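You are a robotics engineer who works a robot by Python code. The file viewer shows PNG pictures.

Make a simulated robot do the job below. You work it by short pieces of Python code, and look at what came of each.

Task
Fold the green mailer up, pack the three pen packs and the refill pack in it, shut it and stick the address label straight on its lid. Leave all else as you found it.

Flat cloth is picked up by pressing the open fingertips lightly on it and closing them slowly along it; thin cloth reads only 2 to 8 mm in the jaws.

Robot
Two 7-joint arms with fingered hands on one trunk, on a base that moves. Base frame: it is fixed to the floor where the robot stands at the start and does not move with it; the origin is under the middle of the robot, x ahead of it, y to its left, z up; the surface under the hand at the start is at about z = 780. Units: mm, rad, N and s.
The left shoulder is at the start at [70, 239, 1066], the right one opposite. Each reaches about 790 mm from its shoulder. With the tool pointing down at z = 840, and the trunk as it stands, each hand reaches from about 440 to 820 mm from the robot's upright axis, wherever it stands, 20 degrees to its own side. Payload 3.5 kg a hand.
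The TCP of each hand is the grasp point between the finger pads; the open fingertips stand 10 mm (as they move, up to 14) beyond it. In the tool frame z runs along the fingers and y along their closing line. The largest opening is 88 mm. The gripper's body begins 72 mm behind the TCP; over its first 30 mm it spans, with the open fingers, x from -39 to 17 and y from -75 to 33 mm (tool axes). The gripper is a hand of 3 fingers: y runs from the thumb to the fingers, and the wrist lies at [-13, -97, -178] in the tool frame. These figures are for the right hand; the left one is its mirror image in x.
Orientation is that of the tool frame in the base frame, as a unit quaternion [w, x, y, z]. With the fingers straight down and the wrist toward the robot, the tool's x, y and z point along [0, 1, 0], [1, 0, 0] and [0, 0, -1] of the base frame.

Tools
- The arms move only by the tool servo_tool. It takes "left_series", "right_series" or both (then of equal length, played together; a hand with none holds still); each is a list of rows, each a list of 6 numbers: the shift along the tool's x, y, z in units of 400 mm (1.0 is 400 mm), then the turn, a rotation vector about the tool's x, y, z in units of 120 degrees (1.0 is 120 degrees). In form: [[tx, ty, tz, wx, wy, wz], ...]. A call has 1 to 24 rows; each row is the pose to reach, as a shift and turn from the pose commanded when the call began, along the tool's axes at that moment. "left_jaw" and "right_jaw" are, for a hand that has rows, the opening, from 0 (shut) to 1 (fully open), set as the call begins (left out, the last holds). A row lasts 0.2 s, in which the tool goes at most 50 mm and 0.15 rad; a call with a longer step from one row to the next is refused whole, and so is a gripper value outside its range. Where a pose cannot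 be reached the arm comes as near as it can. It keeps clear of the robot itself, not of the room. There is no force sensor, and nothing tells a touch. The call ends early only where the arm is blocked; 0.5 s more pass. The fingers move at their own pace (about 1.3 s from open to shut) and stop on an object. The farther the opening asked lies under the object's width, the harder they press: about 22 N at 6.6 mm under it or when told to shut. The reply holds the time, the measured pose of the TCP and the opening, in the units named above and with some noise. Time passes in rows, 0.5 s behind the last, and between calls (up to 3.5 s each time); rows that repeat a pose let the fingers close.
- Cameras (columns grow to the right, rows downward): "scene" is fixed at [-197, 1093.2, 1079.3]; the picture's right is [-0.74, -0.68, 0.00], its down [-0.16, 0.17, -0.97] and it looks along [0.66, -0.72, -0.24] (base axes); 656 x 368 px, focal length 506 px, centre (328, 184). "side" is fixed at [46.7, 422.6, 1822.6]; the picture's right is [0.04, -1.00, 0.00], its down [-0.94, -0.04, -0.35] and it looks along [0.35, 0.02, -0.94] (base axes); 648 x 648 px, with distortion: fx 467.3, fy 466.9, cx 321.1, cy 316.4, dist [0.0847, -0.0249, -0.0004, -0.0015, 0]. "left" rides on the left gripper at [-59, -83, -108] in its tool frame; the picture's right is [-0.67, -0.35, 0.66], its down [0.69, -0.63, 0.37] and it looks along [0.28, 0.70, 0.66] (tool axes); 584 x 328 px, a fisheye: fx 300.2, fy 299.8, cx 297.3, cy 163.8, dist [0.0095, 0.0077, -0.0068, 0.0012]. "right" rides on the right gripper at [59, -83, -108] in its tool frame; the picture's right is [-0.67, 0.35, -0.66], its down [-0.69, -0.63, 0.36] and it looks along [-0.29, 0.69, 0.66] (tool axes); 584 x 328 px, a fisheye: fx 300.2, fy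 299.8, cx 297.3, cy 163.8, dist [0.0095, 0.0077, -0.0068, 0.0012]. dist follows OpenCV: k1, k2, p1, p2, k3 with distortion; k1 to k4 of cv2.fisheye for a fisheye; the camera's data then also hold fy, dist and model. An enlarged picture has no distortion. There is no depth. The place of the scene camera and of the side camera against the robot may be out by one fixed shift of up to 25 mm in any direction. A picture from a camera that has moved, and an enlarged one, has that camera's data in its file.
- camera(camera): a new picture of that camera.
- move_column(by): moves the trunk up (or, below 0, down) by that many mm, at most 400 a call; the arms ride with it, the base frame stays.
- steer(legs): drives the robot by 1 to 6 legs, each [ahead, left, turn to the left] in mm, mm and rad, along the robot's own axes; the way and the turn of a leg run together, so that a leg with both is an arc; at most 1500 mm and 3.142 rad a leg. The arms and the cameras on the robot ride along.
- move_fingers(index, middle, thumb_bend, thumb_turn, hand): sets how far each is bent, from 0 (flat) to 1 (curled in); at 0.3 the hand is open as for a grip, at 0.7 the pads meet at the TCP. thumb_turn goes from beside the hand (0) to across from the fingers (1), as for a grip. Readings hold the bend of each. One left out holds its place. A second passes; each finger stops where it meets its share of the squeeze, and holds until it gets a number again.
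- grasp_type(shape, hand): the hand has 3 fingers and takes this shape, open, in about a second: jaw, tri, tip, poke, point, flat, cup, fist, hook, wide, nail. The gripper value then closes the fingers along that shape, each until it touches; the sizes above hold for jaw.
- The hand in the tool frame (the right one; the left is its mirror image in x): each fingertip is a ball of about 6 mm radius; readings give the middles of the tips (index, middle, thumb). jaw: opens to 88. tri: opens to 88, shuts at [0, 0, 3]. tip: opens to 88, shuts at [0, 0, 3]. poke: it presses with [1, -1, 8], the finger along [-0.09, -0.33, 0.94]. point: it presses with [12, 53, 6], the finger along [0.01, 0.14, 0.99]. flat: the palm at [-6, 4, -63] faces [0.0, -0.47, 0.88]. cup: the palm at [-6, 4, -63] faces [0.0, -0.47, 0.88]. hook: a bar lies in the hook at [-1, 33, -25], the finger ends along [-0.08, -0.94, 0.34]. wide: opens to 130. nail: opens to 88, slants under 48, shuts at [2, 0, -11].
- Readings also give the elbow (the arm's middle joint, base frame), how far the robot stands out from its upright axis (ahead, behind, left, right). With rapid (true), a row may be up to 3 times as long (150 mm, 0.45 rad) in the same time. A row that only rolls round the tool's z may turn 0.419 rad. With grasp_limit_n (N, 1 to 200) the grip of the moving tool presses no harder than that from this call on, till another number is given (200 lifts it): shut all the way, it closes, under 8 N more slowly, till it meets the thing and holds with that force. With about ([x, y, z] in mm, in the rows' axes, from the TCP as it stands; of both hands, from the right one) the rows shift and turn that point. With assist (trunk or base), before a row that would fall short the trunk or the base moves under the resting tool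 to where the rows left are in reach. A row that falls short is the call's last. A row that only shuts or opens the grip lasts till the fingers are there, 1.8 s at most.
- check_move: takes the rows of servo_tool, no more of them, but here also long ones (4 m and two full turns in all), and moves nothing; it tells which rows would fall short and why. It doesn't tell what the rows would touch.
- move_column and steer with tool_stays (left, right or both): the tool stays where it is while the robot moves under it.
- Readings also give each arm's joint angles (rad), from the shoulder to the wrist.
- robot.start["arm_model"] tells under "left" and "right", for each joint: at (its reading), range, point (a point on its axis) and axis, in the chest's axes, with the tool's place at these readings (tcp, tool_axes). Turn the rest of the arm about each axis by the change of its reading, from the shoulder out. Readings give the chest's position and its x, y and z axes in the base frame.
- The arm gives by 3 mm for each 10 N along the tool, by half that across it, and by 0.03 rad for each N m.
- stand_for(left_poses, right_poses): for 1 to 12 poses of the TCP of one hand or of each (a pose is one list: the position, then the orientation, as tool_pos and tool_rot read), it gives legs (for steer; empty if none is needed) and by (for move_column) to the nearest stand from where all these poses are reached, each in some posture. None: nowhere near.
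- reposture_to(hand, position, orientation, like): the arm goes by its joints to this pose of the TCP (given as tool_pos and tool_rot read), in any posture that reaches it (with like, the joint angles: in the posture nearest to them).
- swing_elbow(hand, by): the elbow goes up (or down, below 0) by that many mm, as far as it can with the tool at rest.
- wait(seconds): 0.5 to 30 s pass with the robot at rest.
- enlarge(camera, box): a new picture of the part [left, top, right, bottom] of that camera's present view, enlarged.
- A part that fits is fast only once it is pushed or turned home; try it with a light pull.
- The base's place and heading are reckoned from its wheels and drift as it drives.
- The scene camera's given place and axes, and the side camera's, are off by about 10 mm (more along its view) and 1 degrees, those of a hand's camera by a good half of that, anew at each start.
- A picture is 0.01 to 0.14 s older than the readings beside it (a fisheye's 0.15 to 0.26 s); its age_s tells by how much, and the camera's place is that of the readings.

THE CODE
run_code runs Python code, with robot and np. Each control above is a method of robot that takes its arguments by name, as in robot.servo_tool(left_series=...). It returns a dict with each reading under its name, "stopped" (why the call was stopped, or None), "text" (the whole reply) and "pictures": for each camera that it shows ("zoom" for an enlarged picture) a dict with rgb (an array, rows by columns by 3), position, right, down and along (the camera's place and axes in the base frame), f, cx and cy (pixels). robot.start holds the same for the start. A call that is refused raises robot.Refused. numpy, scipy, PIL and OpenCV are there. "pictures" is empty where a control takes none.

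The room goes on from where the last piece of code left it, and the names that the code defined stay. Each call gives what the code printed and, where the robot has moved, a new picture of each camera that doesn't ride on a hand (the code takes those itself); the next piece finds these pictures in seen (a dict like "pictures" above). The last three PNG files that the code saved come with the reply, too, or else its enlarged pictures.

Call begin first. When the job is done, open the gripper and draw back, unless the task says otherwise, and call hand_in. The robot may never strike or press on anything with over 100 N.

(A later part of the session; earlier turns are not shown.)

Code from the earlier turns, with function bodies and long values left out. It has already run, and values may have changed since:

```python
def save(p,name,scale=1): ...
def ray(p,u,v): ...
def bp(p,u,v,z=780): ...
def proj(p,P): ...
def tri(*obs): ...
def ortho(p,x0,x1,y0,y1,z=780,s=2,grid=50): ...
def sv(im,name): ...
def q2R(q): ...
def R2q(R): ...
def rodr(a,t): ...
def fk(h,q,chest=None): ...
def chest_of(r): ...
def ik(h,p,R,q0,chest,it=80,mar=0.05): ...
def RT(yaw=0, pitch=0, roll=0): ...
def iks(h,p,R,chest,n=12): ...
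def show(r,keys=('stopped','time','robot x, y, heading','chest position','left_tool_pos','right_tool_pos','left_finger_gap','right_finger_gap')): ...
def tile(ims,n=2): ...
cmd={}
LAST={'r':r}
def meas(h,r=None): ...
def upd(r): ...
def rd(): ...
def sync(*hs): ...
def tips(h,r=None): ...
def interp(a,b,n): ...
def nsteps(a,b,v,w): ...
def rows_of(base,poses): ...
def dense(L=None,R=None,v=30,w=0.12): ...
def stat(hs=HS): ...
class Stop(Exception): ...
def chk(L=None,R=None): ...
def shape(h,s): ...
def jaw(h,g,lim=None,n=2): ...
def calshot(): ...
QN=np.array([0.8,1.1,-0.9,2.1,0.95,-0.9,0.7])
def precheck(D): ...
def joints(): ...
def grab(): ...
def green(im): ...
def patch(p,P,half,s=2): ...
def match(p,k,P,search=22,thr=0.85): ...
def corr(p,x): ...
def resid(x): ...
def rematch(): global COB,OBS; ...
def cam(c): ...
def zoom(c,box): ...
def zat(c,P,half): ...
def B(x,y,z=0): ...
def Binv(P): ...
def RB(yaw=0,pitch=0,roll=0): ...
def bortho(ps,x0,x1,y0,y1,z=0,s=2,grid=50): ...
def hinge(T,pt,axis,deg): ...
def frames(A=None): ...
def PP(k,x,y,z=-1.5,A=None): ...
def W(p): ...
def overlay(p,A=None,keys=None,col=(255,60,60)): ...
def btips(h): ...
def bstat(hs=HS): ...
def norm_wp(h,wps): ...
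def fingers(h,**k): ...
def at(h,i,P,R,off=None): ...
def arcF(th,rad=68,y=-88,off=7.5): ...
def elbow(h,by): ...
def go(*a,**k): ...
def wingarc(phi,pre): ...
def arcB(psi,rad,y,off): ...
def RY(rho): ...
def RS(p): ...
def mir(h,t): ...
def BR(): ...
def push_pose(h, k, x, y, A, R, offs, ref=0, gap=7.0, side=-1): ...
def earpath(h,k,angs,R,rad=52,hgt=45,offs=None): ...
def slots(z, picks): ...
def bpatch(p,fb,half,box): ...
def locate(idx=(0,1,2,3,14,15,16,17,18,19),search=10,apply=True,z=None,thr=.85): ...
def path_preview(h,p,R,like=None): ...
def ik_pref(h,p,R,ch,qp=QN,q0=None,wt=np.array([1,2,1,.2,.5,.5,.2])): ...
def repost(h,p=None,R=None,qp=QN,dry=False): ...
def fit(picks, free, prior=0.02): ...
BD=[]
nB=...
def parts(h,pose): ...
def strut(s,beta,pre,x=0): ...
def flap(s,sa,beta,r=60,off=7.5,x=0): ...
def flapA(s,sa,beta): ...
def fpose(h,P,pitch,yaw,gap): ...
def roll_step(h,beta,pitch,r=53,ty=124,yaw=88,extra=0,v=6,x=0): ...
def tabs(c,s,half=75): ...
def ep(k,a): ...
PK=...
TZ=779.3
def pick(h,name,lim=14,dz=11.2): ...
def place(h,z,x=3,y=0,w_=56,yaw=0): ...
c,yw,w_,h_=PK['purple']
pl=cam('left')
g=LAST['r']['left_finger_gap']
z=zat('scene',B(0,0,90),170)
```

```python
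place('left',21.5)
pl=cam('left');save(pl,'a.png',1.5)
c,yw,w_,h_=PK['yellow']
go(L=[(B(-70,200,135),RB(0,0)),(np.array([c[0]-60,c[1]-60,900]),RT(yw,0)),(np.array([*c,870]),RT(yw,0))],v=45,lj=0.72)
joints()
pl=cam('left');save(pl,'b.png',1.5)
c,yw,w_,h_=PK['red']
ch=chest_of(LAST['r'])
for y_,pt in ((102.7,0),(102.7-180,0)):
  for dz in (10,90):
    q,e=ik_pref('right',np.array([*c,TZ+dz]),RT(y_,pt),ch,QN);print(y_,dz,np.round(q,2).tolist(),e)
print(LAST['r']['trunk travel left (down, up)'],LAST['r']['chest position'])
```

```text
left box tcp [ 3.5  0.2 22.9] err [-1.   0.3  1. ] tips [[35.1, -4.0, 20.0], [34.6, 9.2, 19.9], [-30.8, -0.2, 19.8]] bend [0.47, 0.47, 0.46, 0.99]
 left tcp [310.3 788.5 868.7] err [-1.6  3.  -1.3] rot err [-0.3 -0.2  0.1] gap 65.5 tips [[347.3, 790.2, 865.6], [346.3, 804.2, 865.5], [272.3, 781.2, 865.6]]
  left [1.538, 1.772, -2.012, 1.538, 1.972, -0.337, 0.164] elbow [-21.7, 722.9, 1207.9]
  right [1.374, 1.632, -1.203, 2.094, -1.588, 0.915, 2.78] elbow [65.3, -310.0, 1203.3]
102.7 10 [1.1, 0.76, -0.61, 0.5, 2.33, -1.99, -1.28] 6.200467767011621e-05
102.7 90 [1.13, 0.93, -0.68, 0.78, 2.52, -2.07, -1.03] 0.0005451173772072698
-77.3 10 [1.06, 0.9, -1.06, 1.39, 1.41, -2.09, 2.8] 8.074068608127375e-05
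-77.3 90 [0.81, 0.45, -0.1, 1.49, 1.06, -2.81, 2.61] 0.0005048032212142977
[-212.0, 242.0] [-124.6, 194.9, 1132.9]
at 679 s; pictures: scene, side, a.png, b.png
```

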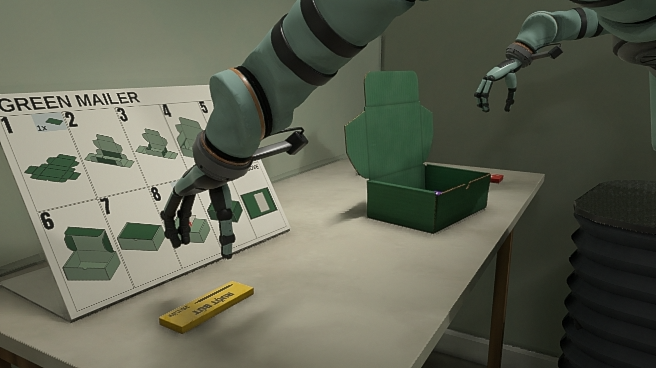

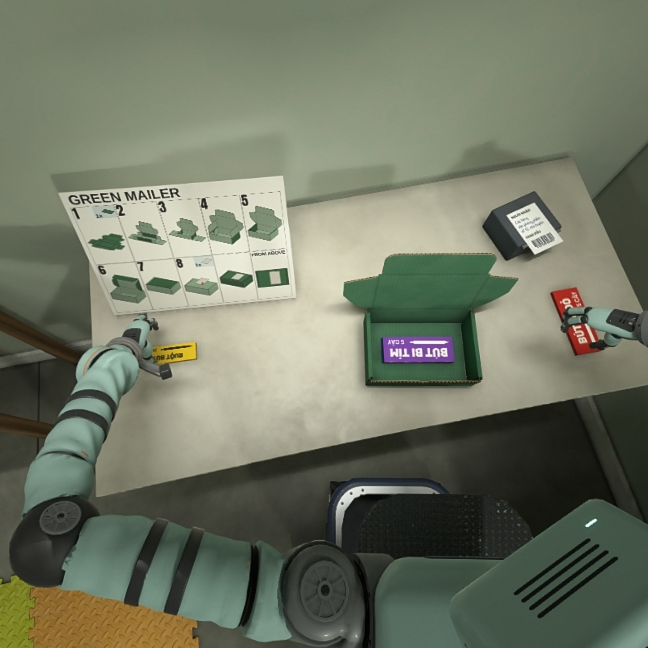

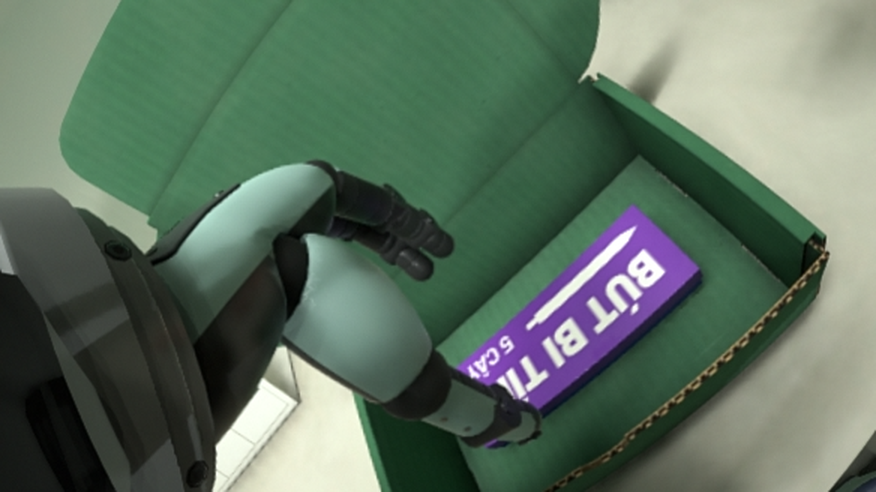

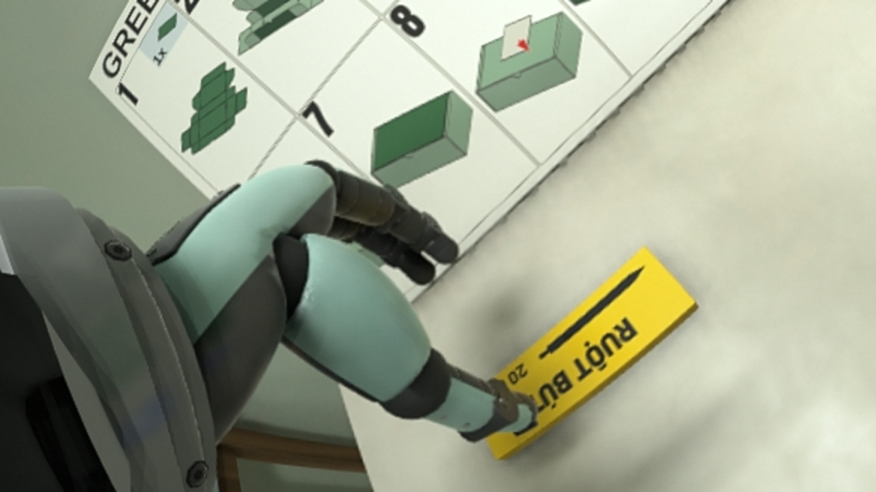

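```python
print([bp(pl,u/1.5,v/1.5,788.3).round(1).tolist() for u,v in [(646,246),(696,302),(497,456)]])
upd(robot.move_column(by=-70,tool_stays='both'));rd();sync();joints()
print(LAST['r']['chest position'])
c,yw,w_,h_=PK['red']
ch=chest_of(LAST['r'])
for P,y_ in ((np.array([*c,790]),102.7),(np.array([*c,880]),102.7),(np.array([360,-100,940]),50),(B(-30,-150,125),15),(B(0,0,120),2.5),(B(0,0,35),2.5)):
    q,e=ik_pref('right',P,RT(y_,0),ch,QN);print(y_,P,np.round(q,2).tolist(),round(e,4))
repost('right',np.array([340,-110,980.]),RT(50,0),dry=True)
```

```text
[[340.1, 727.5, 788.3], [301.2, 720.8, 788.3], [280.2, 843.6, 788.3]]
  left [1.778, 2.018, -1.923, 1.684, 1.939, -0.623, 0.265] elbow [-54.9, 725.4, 1147.1]
  right [1.592, 1.775, -1.107, 2.152, -1.478, 1.101, 2.737] elbow [68.4, -313.4, 1148.7]
[-94.6, 196.2, 1060.6]
102.7 [ 434.5 -137.4  790. ] [1.09, 1.07, -0.67, 1.04, 2.55, -1.96, -1.0] 0.0002
102.7 [ 434.5 -137.4  880. ] [1.22, 1.17, -0.67, 1.11, 2.71, -2.11, -0.79] 0.0008
50 [ 360 -100  940] [0.69, 1.59, -0.21, 1.96, 2.19, -1.31, 0.11] 0.0009
15 [317.1  74.1 907.3] [1.34, 1.18, -0.87, 2.41, 1.59, -1.84, 1.85] 0.0007
2.5 [340.5 225.3 902.3] [1.72, 0.64, -1.22, 2.01, 1.67, -2.11, 2.4] 0.0006
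2.5 [340.5 225.3 817.3] [1.44, 0.55, -1.2, 1.98, 1.38, -2.13, 2.34] 0.0006
right [1.59, 1.78, -1.11, 2.15, -1.48, 1.1, 2.74] -> [1.01, 1.89, -0.61, 2.0, 2.43, -1.12, -0.08] 0.0002 tcp box range [ -23.6 -348.2  197.7] [ 103.  -195.7  346.8] elbow [  31.  -321.8 1149.6] min z 1145
at 681 s; pictures: scene, side
```

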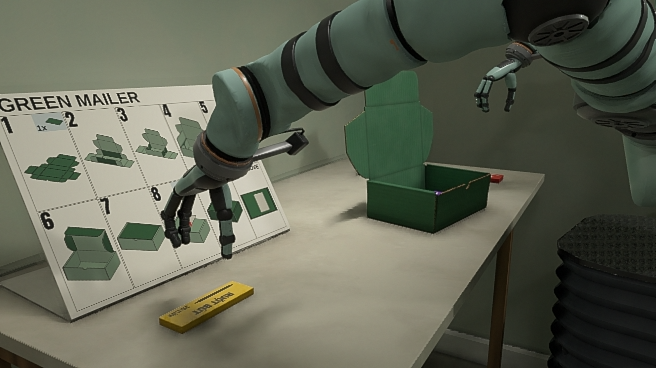

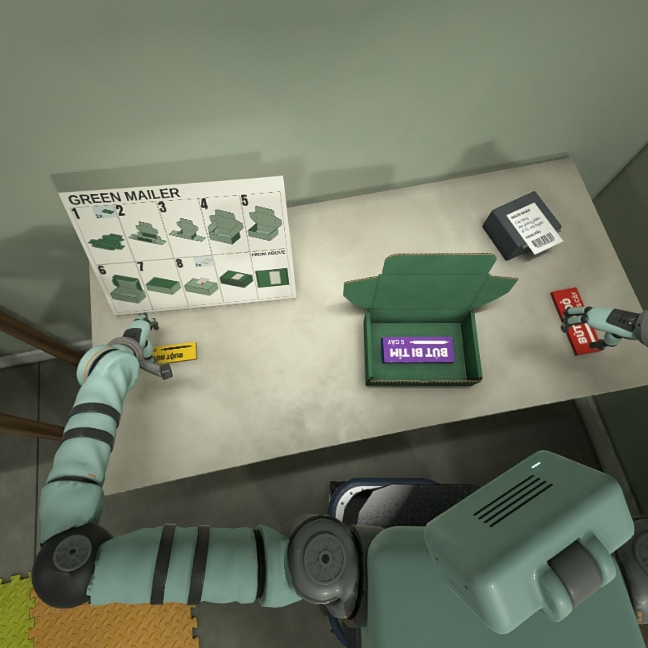

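```python
go(R=(np.array([330,-130,985.]),RT(60,0)),v=40)
repost('right',np.array([330,-140,985.]),RT(60,0),dry=True)
repost('right',np.array([330,-140,985.]),RT(60,0))
c,yw,w_,h_=PK['red']
go(R=[(np.array([*c,880]),RT(yw,0))],v=35,rj=0.9);joints()
pr_=cam('right');save(pr_,'a.png',1.5)
```

```text
right tcp [ 329.6 -130.9  984.2] err [-0.4 -0.9 -0.8] rot err [ 0.1 -0.  -0. ] gap 37.9 tips [[337.7, -105.8, 980.1], [350.6, -112.3, 981.0], [316.0, -153.9, 981.5]]
right [1.48, 1.94, -1.13, 1.95, -1.16, 1.21, 2.08] -> [1.06, 1.94, -0.72, 1.9, 2.68, -1.23, -0.41] 0.0001 tcp box range [ -28.8 -422.6  202.7] [ 118.3 -299.4  347.7] elbow [  20.  -321.1 1159.2] min z 1159
right [1.48, 1.94, -1.13, 1.95, -1.16, 1.21, 2.08] -> [1.06, 1.94, -0.72, 1.9, 2.68, -1.23, -0.41] 0.0001 tcp box range [ -28.8 -422.6  202.7] [ 118.3 -299.4  347.7] elbow [  20.  -321.1 1159.2] min z 1159
None [1.381, 1.955, -1.037, 1.923, 2.679, -1.23, -0.419] [18.2, -318.7, 1164.2]
 right tcp [ 434.  -137.5  879.4] err [-0.5 -0.1 -0.6] rot err [-0.   0.2 -0.1] gap 77.9 tips [[419.1, -94.5, 876.3], [433.3, -91.5, 876.7], [443.7, -182.4, 877.0]]
  left [1.78, 2.023, -1.922, 1.688, 1.937, -0.625, 0.267] elbow [-56.2, 723.8, 1146.4]
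  right [1.398, 1.29, -1.08, 1.134, 2.852, -1.897, -0.984] elbow [180.0, -259.6, 1063.6]
at 688 s; pictures: scene, side, a.png
```

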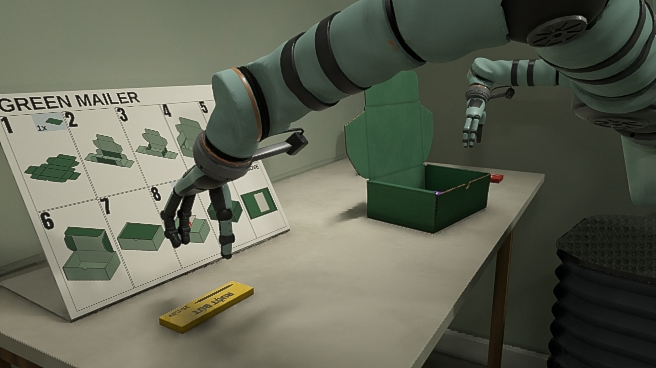

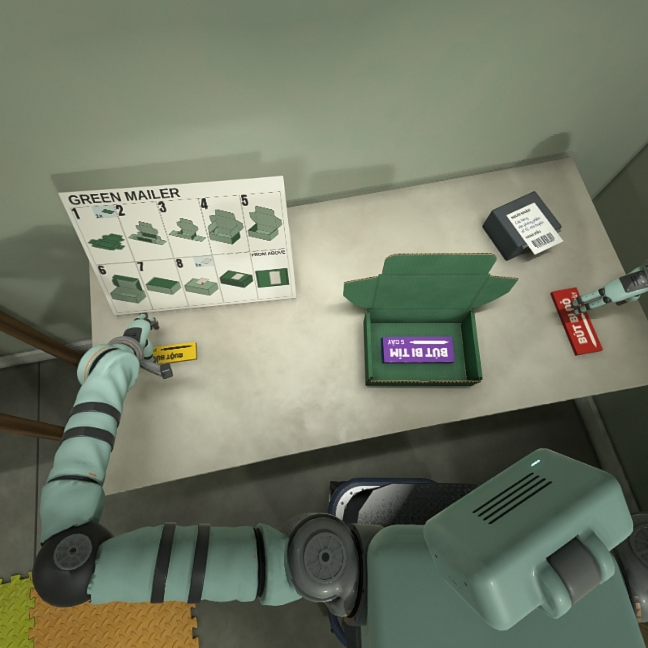

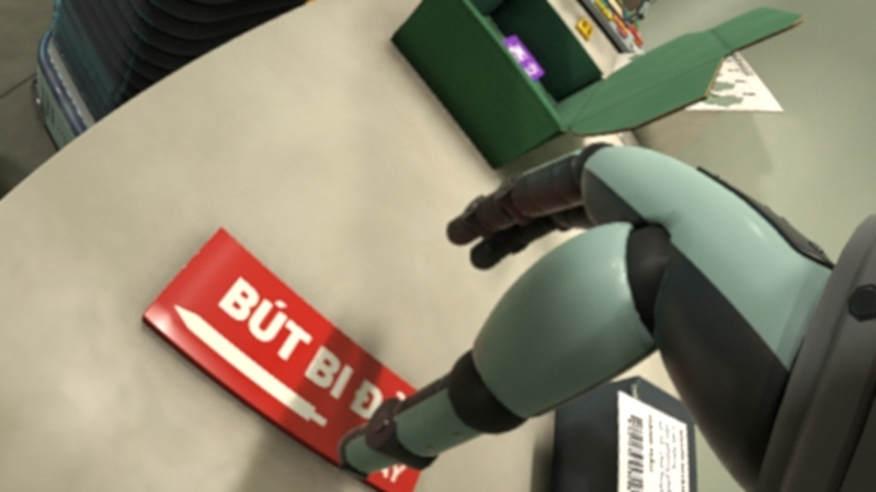

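```python
print([bp(pr_,u/1.5,v/1.5,791.3).round(1).tolist() for u,v in [(221,227),(143,315)]])
pick('right','red')
g=LAST['r']['right_finger_gap']
assert 46<g<58
go(R=[np.array([425,-137,905.]),(np.array([350,-60,910]),RT(45,0)),(B(-40,-150,125),RB(5,0)),(B(-5,0,120),RB(0,0))],v=25,w=.09)
joints()
z=zat('scene',B(0,0,90),170);save(z,'b.png',1.2)
```

```text
[[355.3, -130.9, 791.3], [369.6, -187.0, 791.3]]
 right tcp [ 433.7 -137.4  789.3] err [-1.  1. -1.] rot err [-0.1  0.1 -0.2] gap 77.0 tips [[418.9, -94.4, 786.1], [433.1, -91.4, 786.5], [444.2, -180.7, 787.6]]
gap 51.3
 right tcp [ 434.4 -137.7  820.5] err [-0.3  0.7  0.2] rot err [-0.1  0.1 -0.3] gap 51.6 tips [[423.4, -108.5, 817.3], [436.7, -103.7, 817.5], [441.3, -171.6, 817.0]]
 right tcp [335.8 225.8 901.8] err [ 0.3  0.8 -0.5] rot err [-0.3  0.2  0.3] gap 50.0 tips [[366.0, 232.3, 899.0], [366.8, 217.9, 899.1], [301.9, 223.7, 900.1]]
  left [1.782, 2.026, -1.916, 1.691, 1.934, -0.632, 0.274] elbow [-57.5, 724.5, 1146.4]
  right [1.855, 0.681, -1.342, 2.047, 1.677, -1.974, 2.416] elbow [273.1, -76.9, 1104.3]
at 701 s; pictures: scene, side, b.png
```

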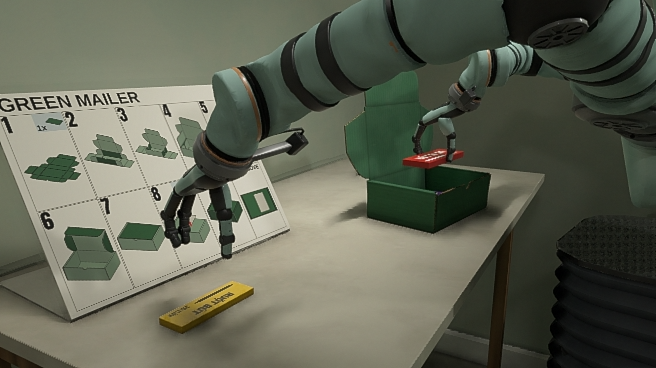

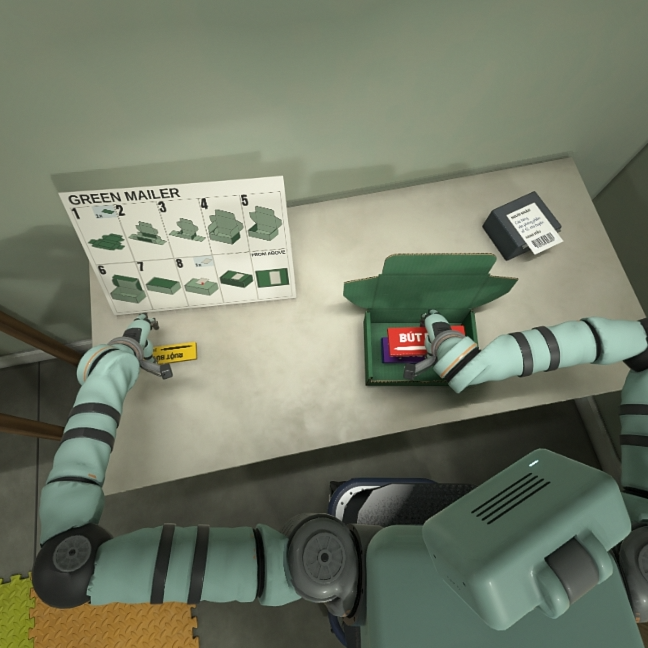

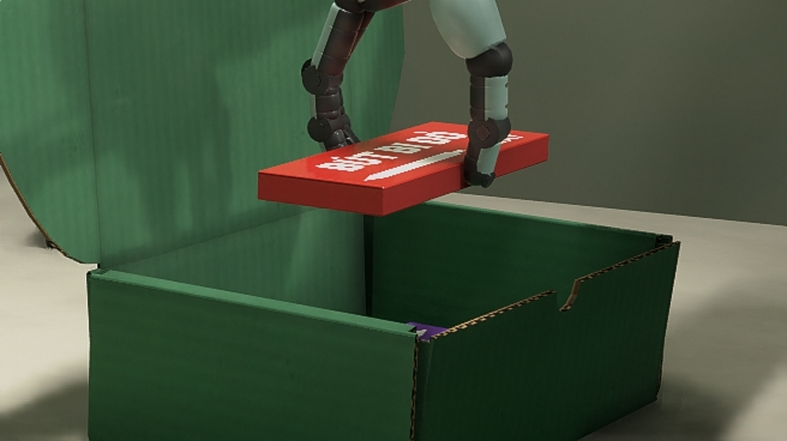

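```python
place('right',34.0)
pr_=cam('right');save(pr_,'a.png',1.5)
go(R=[(B(-50,-150,140),RB(10,0)),(B(-20,-260,160),RB(25,0))],v=40)
PK['yellow']=(np.array([310.5,785.6]),10.0,40,9)
pick('left','yellow',dz=10.6)
z=zat('scene',meas('left')[0]+[0,0,0],110);save(z,'b.png',1.2)
```

```text
right box tcp [ 2.9  0.1 34.8] err [0.7 0.6 1.3] tips [[34.4, 5.1, 31.7], [33.5, -9.2, 32.2], [-31.1, -0.5, 32.9]] bend [0.48, 0.47, 0.49, 0.99]
 right tcp [332.2 -37.4 943.7] err [ 0.3 -2.   1.4] rot err [ 0.  -0.2 -0. ] gap 69.0 tips [[365.6, -14.4, 940.9], [371.6, -26.6, 940.2], [295.7, -56.9, 942.2]]
 left tcp [311.1 782.9 799.2] err [ 0.9 -3.3  7.7] rot err [ 0.4 -0.8  0.3] gap 63.6 tips [[348.7, 784.5, 796.0], [346.9, 798.6, 798.2], [273.1, 775.6, 795.6]]
gap 9.3
 left tcp [310.  782.9 822.2] err [-0.2 -3.3  0.7] rot err [0.2 0.1 0.1] gap 0.1 tips [[311.5, 778.0, 819.6], [326.6, 794.8, 818.7], [310.1, 785.9, 821.2]]
at 718 s; pictures: scene, side, a.png, b.png
```

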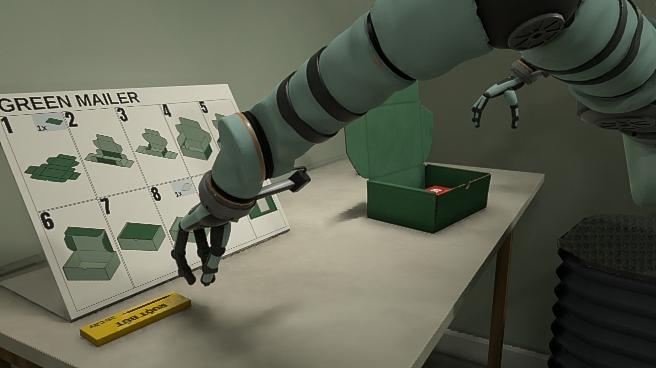

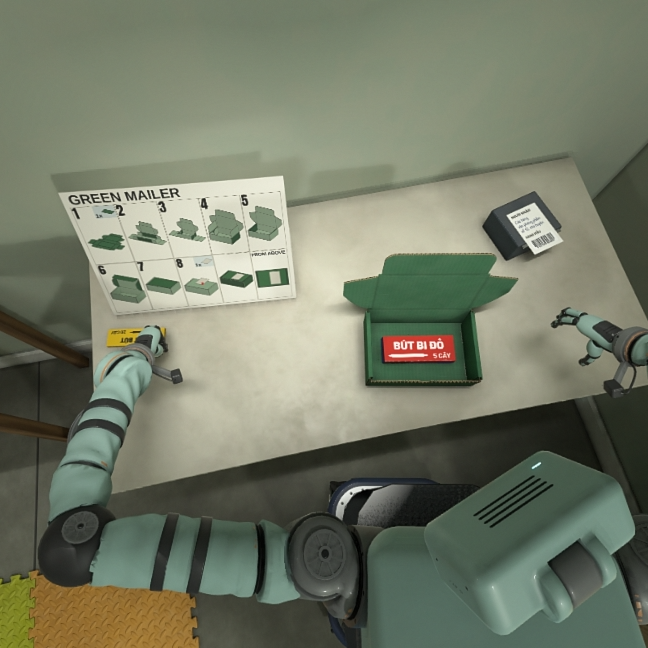

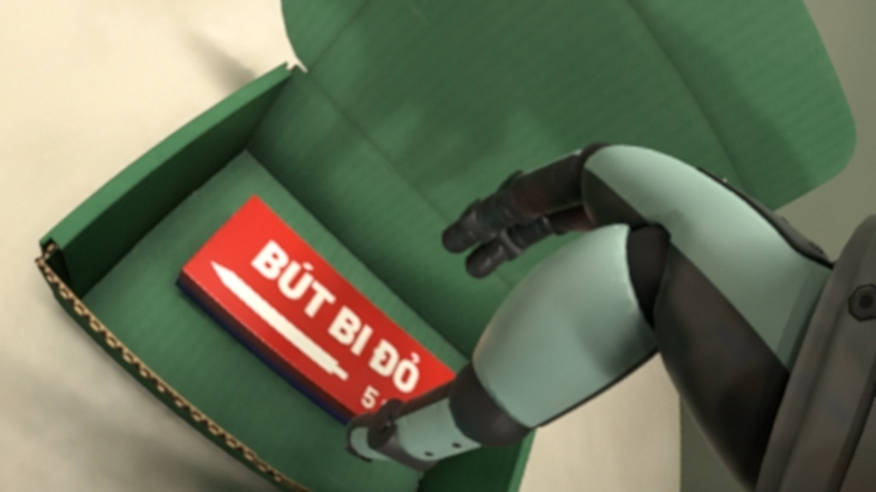

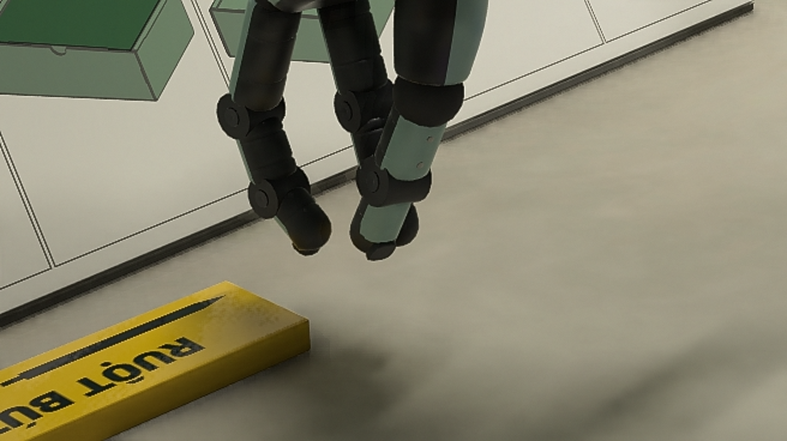

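```python
go(L=[np.array([295,780,860.]),np.array([240,700,900.])],v=25,lj=0.72)
joints()
pl=cam('left');save(pl,'a.png',1.5)
zy2=zat('side',[350,855,788],110);save(zy2,'b.png',1)
cy2=zat('scene',[350,855,788],90);save(cy2,'c.png',1)
print(LAST['r']['robot x, y, heading'])
```

```text
left tcp [240.7 698.  901.4] err [ 0.7 -2.   1.4] rot err [0.2 0.1 0.1] gap 65.7 tips [[279.0, 699.5, 896.9], [275.4, 712.8, 897.6], [202.1, 690.6, 898.6]]
  left [1.733, 2.304, -1.73, 2.192, 1.649, -0.813, 0.723] elbow [-136.9, 703.7, 1155.0]
  right [1.326, 1.756, -0.894, 2.327, 1.768, -1.127, 0.948] elbow [65.8, -313.9, 1132.5]
[-145.0, 193.3, 0.049]
at 720 s; pictures: scene, side, a.png, b.png, c.png
```

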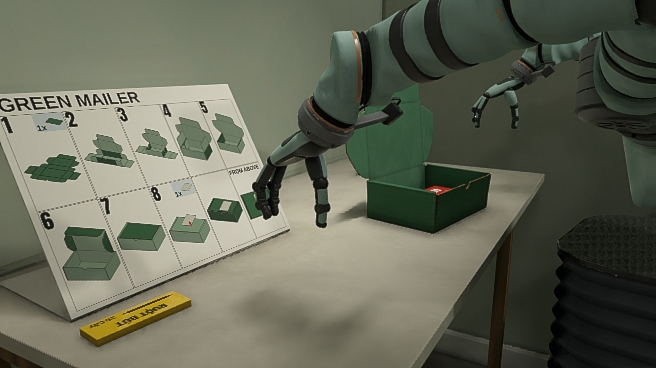

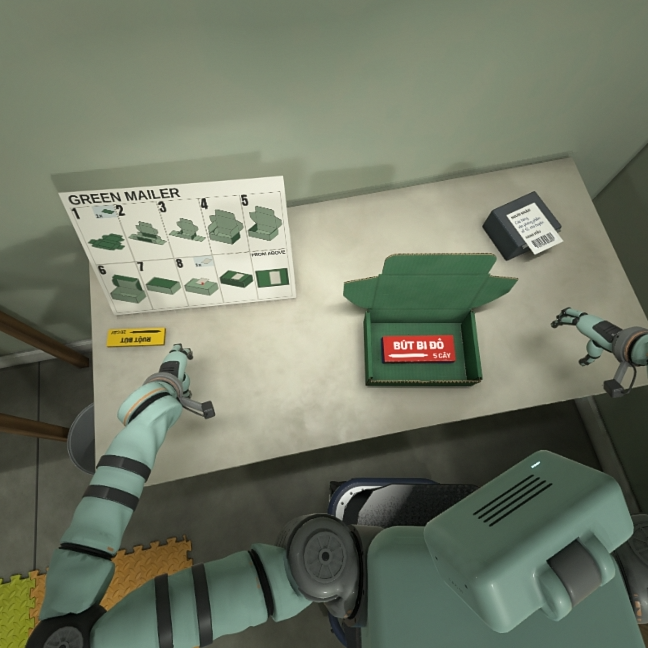

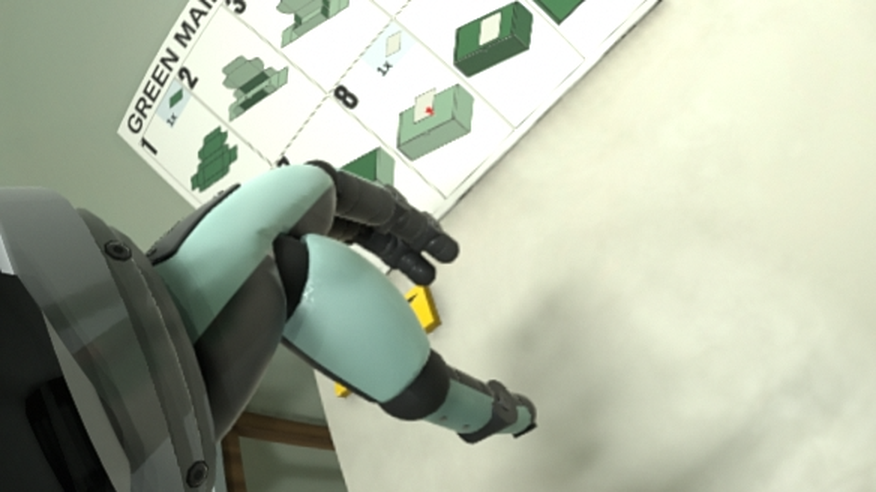

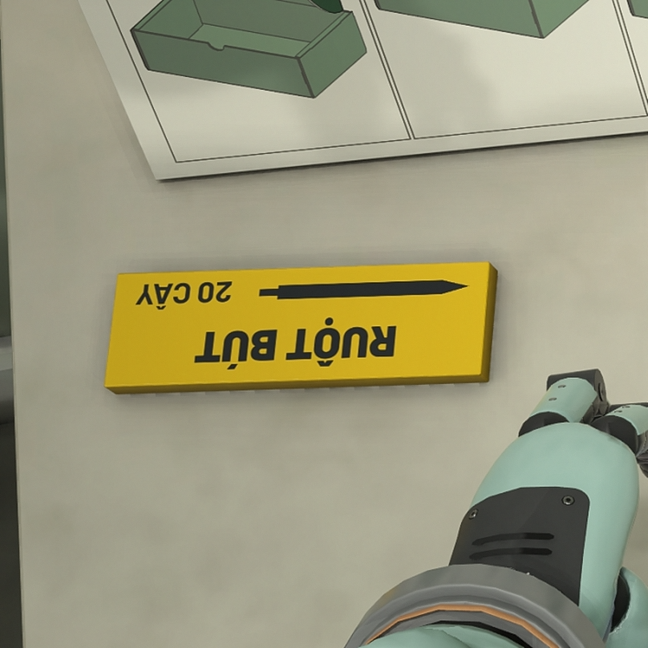

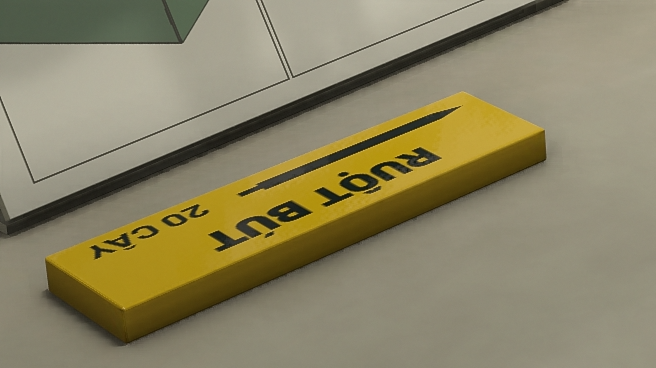

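```python
Cn=np.array([tri((zy2,*a),(cy2,*b))[0] if isinstance(tri((zy2,*a),(cy2,*b)),tuple) else tri((zy2,*a),(cy2,*b)) for a,b in [((118,273),(46,257)),((488,262),(464,92)),((481,376),(545,130)),((106,386),(125,309))]])
print(Cn)
c=Cn.mean(0)[:2];d=(Cn[0]+Cn[3])-(Cn[1]+Cn[2]);yw=np.degrees(np.arctan2(d[1],d[0]))-90;print(c,yw)
PK['yellow']=(c,yw,40,9)
for dz in (10,35,70):
    P=np.array([*c,TZ+dz]);R=RT(yw,0)
    print(dz,[round(float((P+R@np.array(t)-BD[1])@nB),1) for t in ([9,44,3],[9,54,-20],[9,56,-45],[9,40,-80])])
go(L=[(np.array([c[0]-25,c[1]-20,885]),RT(yw,0)),(np.array([*c,835]),RT(yw,0))],v=30,lj=0.7)
pl=cam('left');save(pl,'a.png',1.5)
z=zat('scene',[*c,800],110);save(z,'b.png',1.2)
```

```text
[[363.6 925.2 789.6]
 [373.2 800.9 789.4]
 [333.7 797.4 789.2]
 [324.1 921.6 789.4]]
[348.6 861.3] 4.425511330681502
10 [10.3, 12.6, 23.0, 53.8]
35 [22.3, 24.7, 35.0, 65.9]
70 [39.2, 41.6, 51.9, 82.8]
 left tcp [348.7 858.7 836.8] err [ 0.1 -2.6  1.8] rot err [ 0.1  0.1 -0.1] gap 63.7 tips [[387.0, 856.3, 832.3], [385.0, 870.7, 834.0], [311.7, 855.9, 834.1]]
at 723 s; pictures: scene, side, a.png, b.png
```

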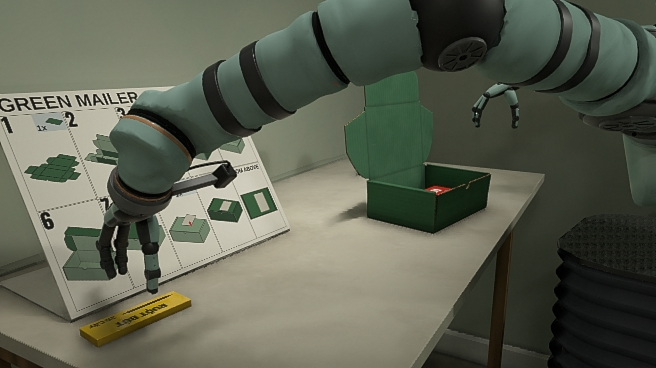

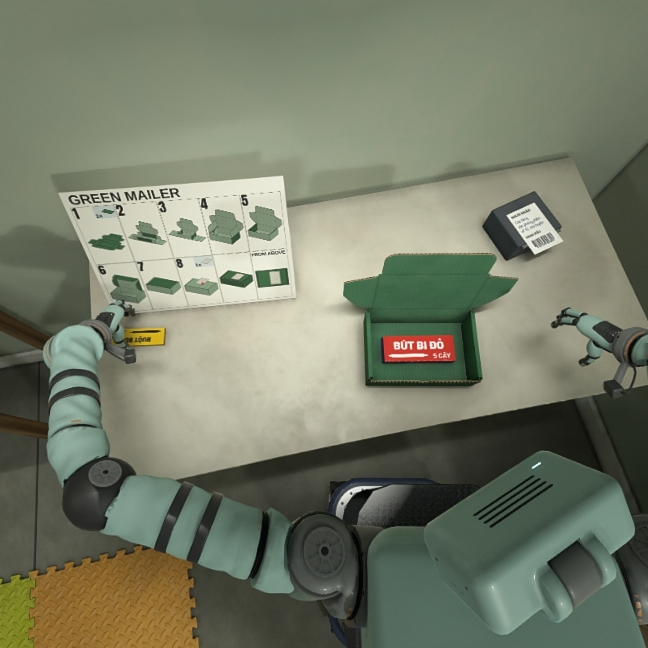

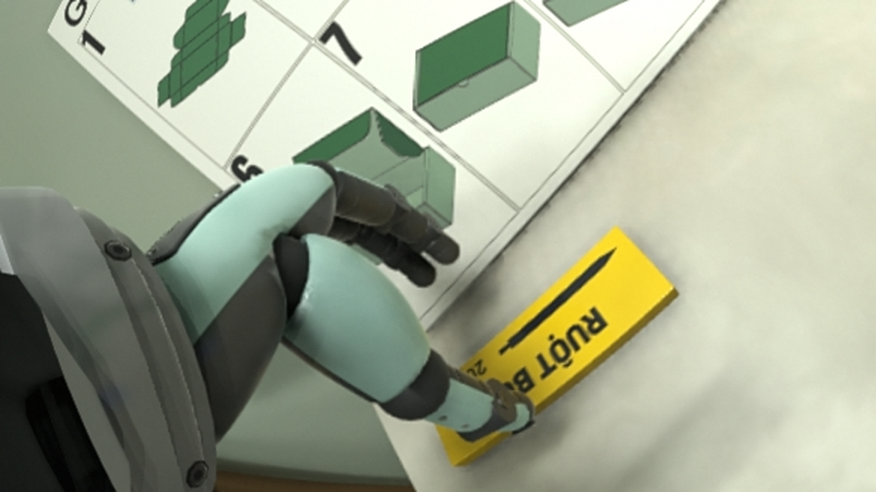

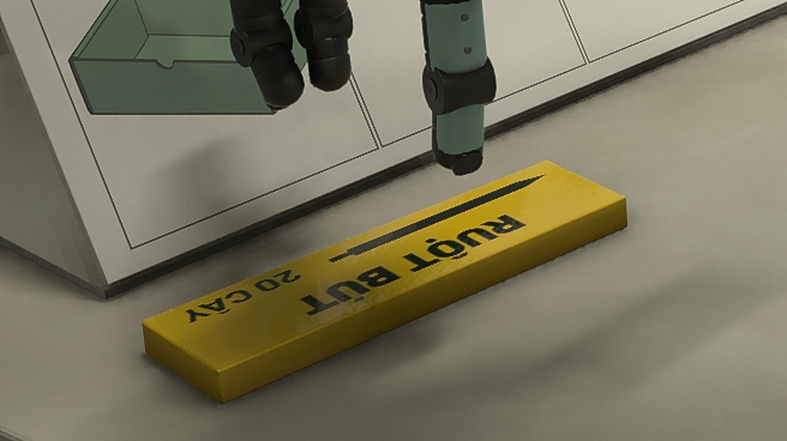

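```python
R=RT(yw,0)
go(L=(np.array([*c,TZ+28]),R),lj=0.64,v=12,quiet=True)
e=np.array([*c,TZ+28])-meas('left')[0];print(e)
go(L=(np.array([*c,TZ+10.6])+e,R),v=8)
z=zat('scene',[*c,800],110);save(z,'b.png',1.2)
```

```text
[-0.7  1.7  0.5]
 left tcp [348.2 861.7 791. ] err [ 0.2 -1.3  0.6] rot err [-0.2  0.2  0. ] gap 59.1 tips [[382.6, 859.1, 786.7], [380.9, 873.4, 788.1], [313.5, 859.0, 788.0]]
at 725 s; pictures: scene, side, b.png
```

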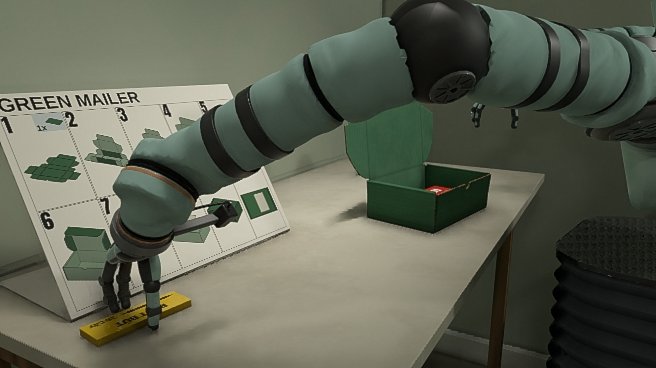

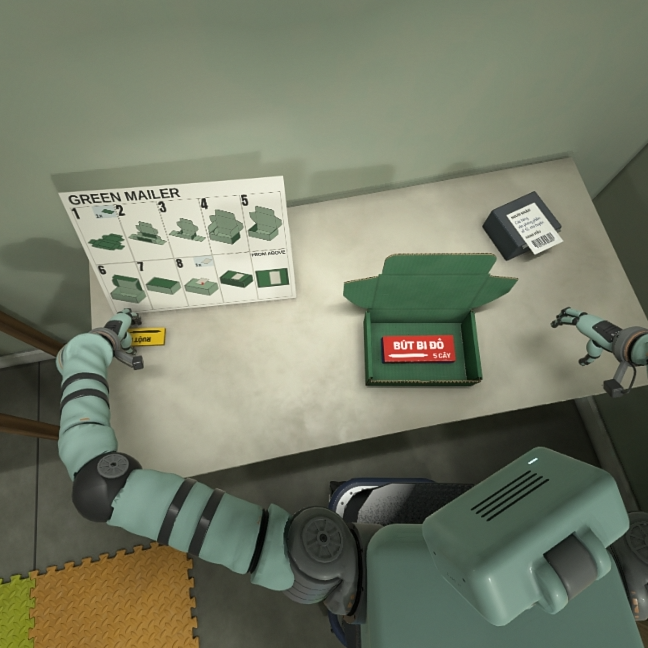

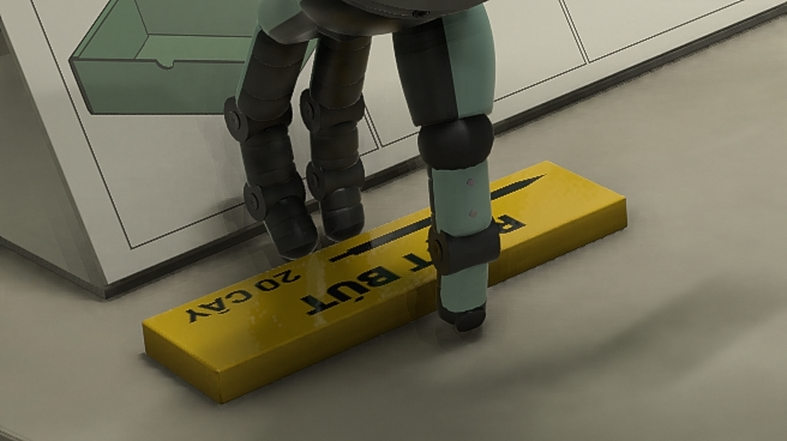

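```python
go(L=cmd['left'][0]+[0,0,-1.3],v=5)
r=jaw('left',0,lim=14,n=3);print(r['left_finger_gap'])
assert 32<r['left_finger_gap']<44
go(L=[cmd['left'][0]+[-3,0,16],cmd['left'][0]+[-15,0,40]],v=8)
z=zat('scene',meas('left')[0],110);save(z,'b.png',1.2)
```

```text
left tcp [349.  860.4 790.3] err [ 1.  -2.6  1.2] rot err [-0.2  0.2  0. ] gap 59.1 tips [[383.4, 857.8, 786.0], [381.7, 872.1, 787.4], [314.3, 857.7, 787.3]]
31.8
Traceback (most recent call last):
  File "code108", line 3, in <module>
    assert 32<r['left_finger_gap']<44
           ^^^^^^^^^^^^^^^^^^^^^^^^^^
AssertionError
at 727 s; pictures: scene, side
```

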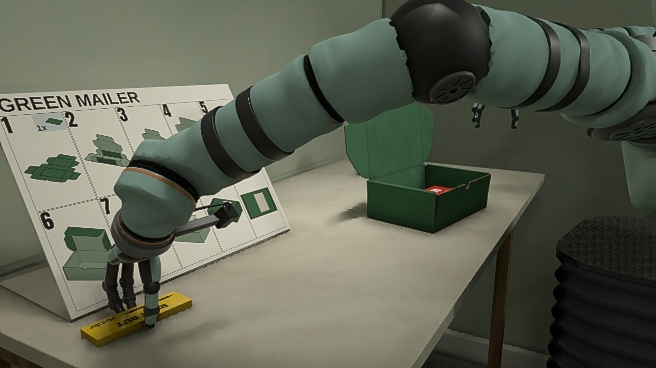

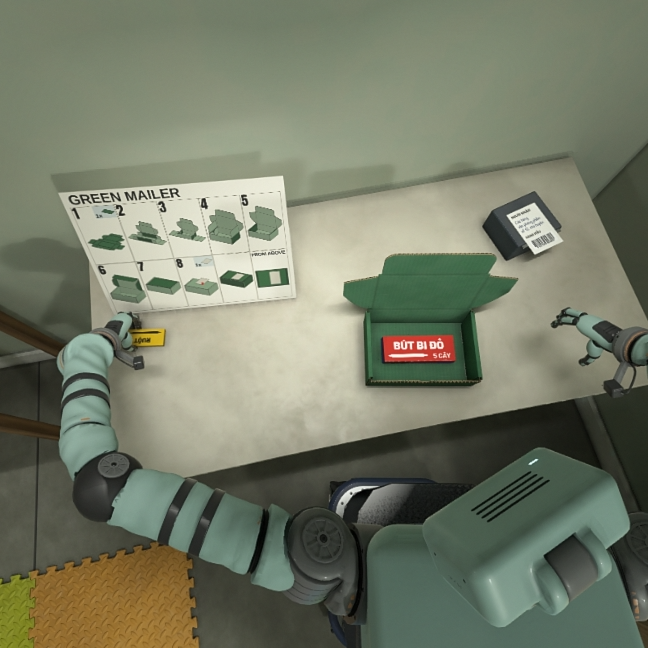

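```python
stat()
go(L=[cmd['left'][0]+[-2,0,15]],v=6)
z=zat('scene',meas('left')[0],80);save(z,'b.png',1.2)
pl=cam('left');save(pl,'a.png',1.5)
```

```text
left tcp [349.1 860.3 790.3] err [ 1.1 -2.7  1.2] rot err [-0.   0.2 -0.2] gap 31.8 tips [[369.1, 857.3, 786.0], [369.8, 872.0, 787.1], [322.5, 858.1, 788.0]]
 right tcp [331.2 -35.  943.7] err [-0.7  0.4  1.4] rot err [-0.1 -0.1 -0.3] gap 69.0 tips [[364.7, -12.2, 940.8], [370.6, -24.4, 940.2], [294.6, -54.3, 942.3]]
 left tcp [346.3 861.7 805.3] err [ 0.3 -1.3  1.2] rot err [ 0.1  0.2 -0.1] gap 31.4 tips [[366.3, 858.7, 801.0], [367.0, 873.4, 802.1], [319.7, 859.5, 803.0]]
at 728 s; pictures: scene, side, b.png, a.png
```

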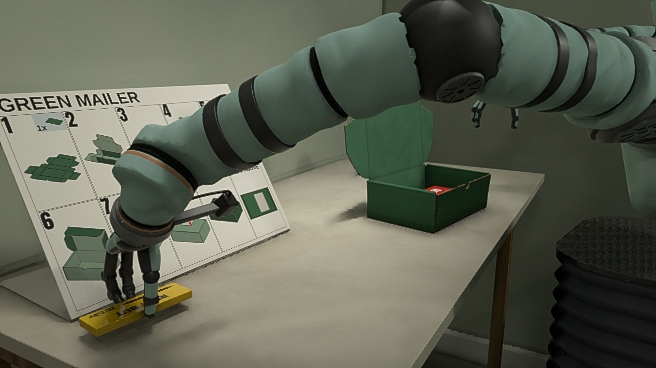

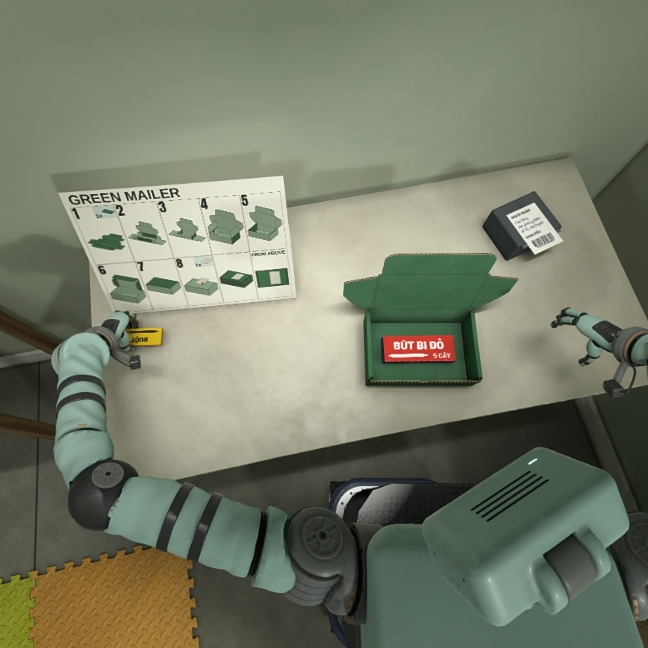

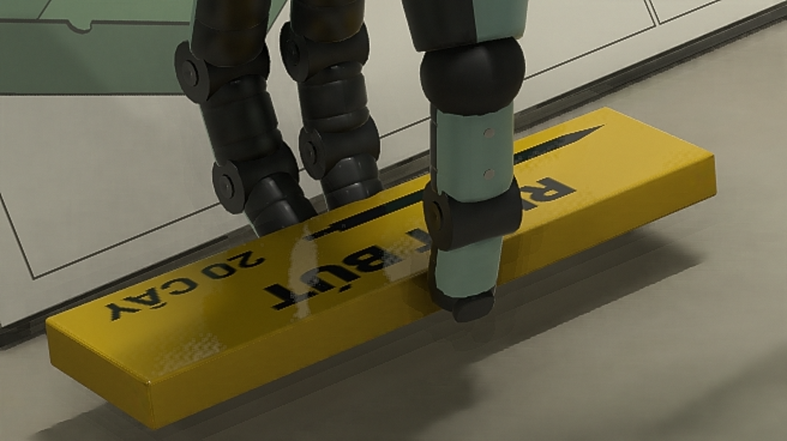

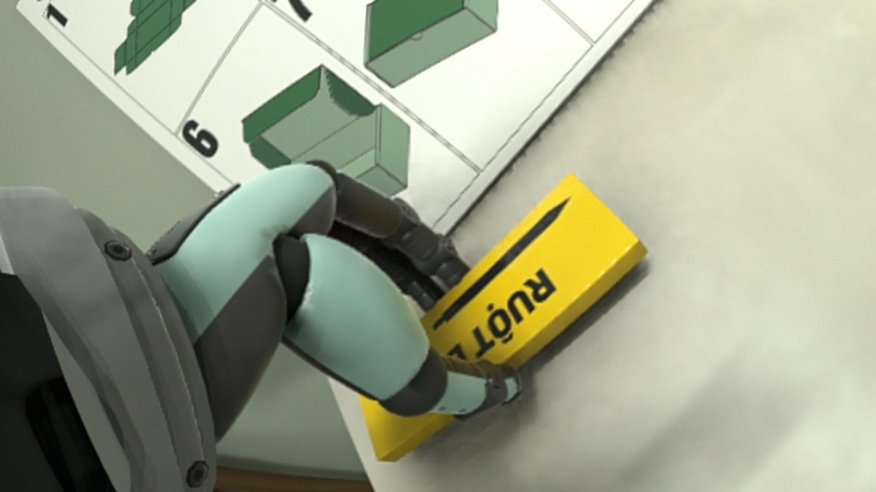

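```python
go(L=[np.array([315,830,825.]),(np.array([270,620,830.]),RB(0,0)),(np.array([275,500,900.]),RB(0,0))],v=20,w=.09)
assert LAST['r']['left_finger_gap']>25
go(L=[(B(-35,150,120),RB(0,0)),(B(-5,0,115),RB(0,0))],v=20,w=.09)
joints()
z=zat('scene',B(0,0,90),170);save(z,'b.png',1.2)
```

```text
left tcp [275.6 497.2 900.5] err [ 0.6 -2.8  0.5] rot err [-0.   0.2  0.3] gap 31.3 tips [[295.5, 493.7, 896.2], [295.2, 508.0, 897.5], [248.9, 495.7, 898.2]]
 left tcp [335.9 222.7 898. ] err [ 0.4 -2.3  0.7] rot err [-0.   0.2  0.3] gap 31.3 tips [[355.8, 219.2, 893.7], [355.5, 233.5, 895.0], [309.2, 221.2, 895.7]]
  left [1.696, 0.695, -1.204, 2.091, 1.672, -2.124, 2.419] elbow [242.2, 518.6, 1064.3]
  right [1.356, 1.763, -0.932, 2.332, 1.761, -1.115, 0.949] elbow [69.5, -314.0, 1137.3]
at 737 s; pictures: scene, side, b.png
```

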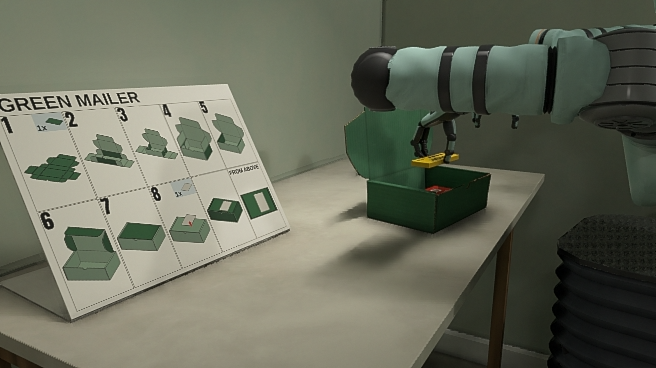

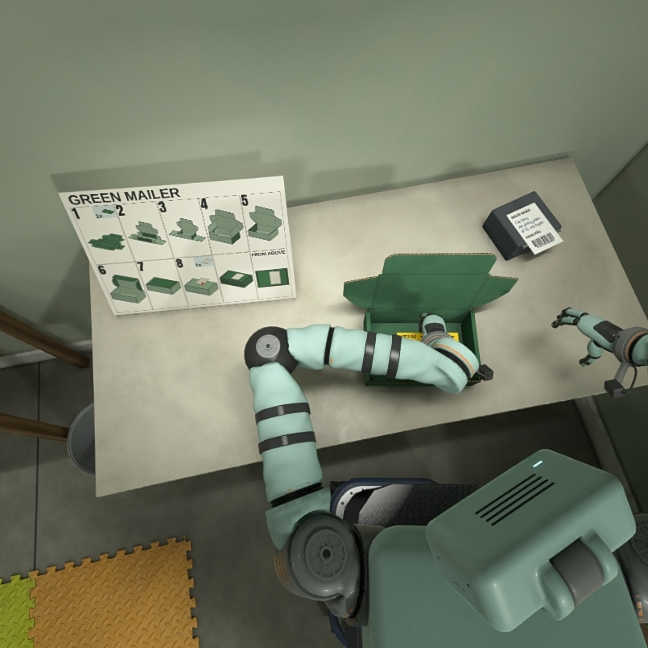

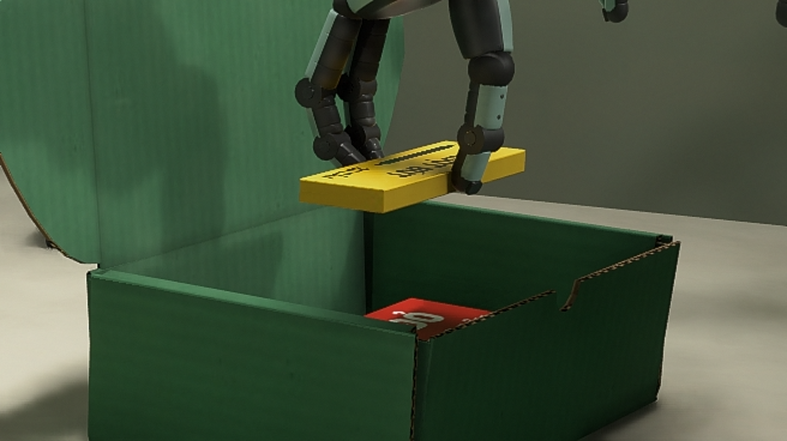

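```python
place('left',47.5,x=5,w_=40)
go(L=[(B(-60,130,170),RB(-10,0)),(B(-70,260,170),RB(-25,0))],v=35)
joints()
zs=zat('side',B(30,0,80),200);save(zs,'a.png',1.3)
zc=zat('scene',B(30,0,140),280);save(zc,'b.png',1.4)
```

```text
left box tcp [ 4.7 -0.5 48.2] err [-0.3 -2.3  1.2] tips [[24.3, -4.9, 43.9], [24.7, 9.4, 45.2], [-22.1, -0.7, 45.9]] bend [0.57, 0.57, 0.55, 1.0]
 left tcp [261.5 479.1 953.5] err [ 2.2 -2.9  1.2] rot err [-0.1  0.1  0.1] gap 55.4 tips [[290.7, 462.2, 950.5], [295.6, 474.7, 949.6], [230.0, 492.3, 951.1]]
  left [0.653, 2.108, -0.286, 2.419, 1.897, -0.808, 0.759] elbow [-46.3, 695.5, 1201.4]
  right [1.356, 1.759, -0.934, 2.328, 1.761, -1.117, 0.946] elbow [67.5, -314.4, 1139.2]
at 745 s; pictures: scene, side, a.png, b.png
```

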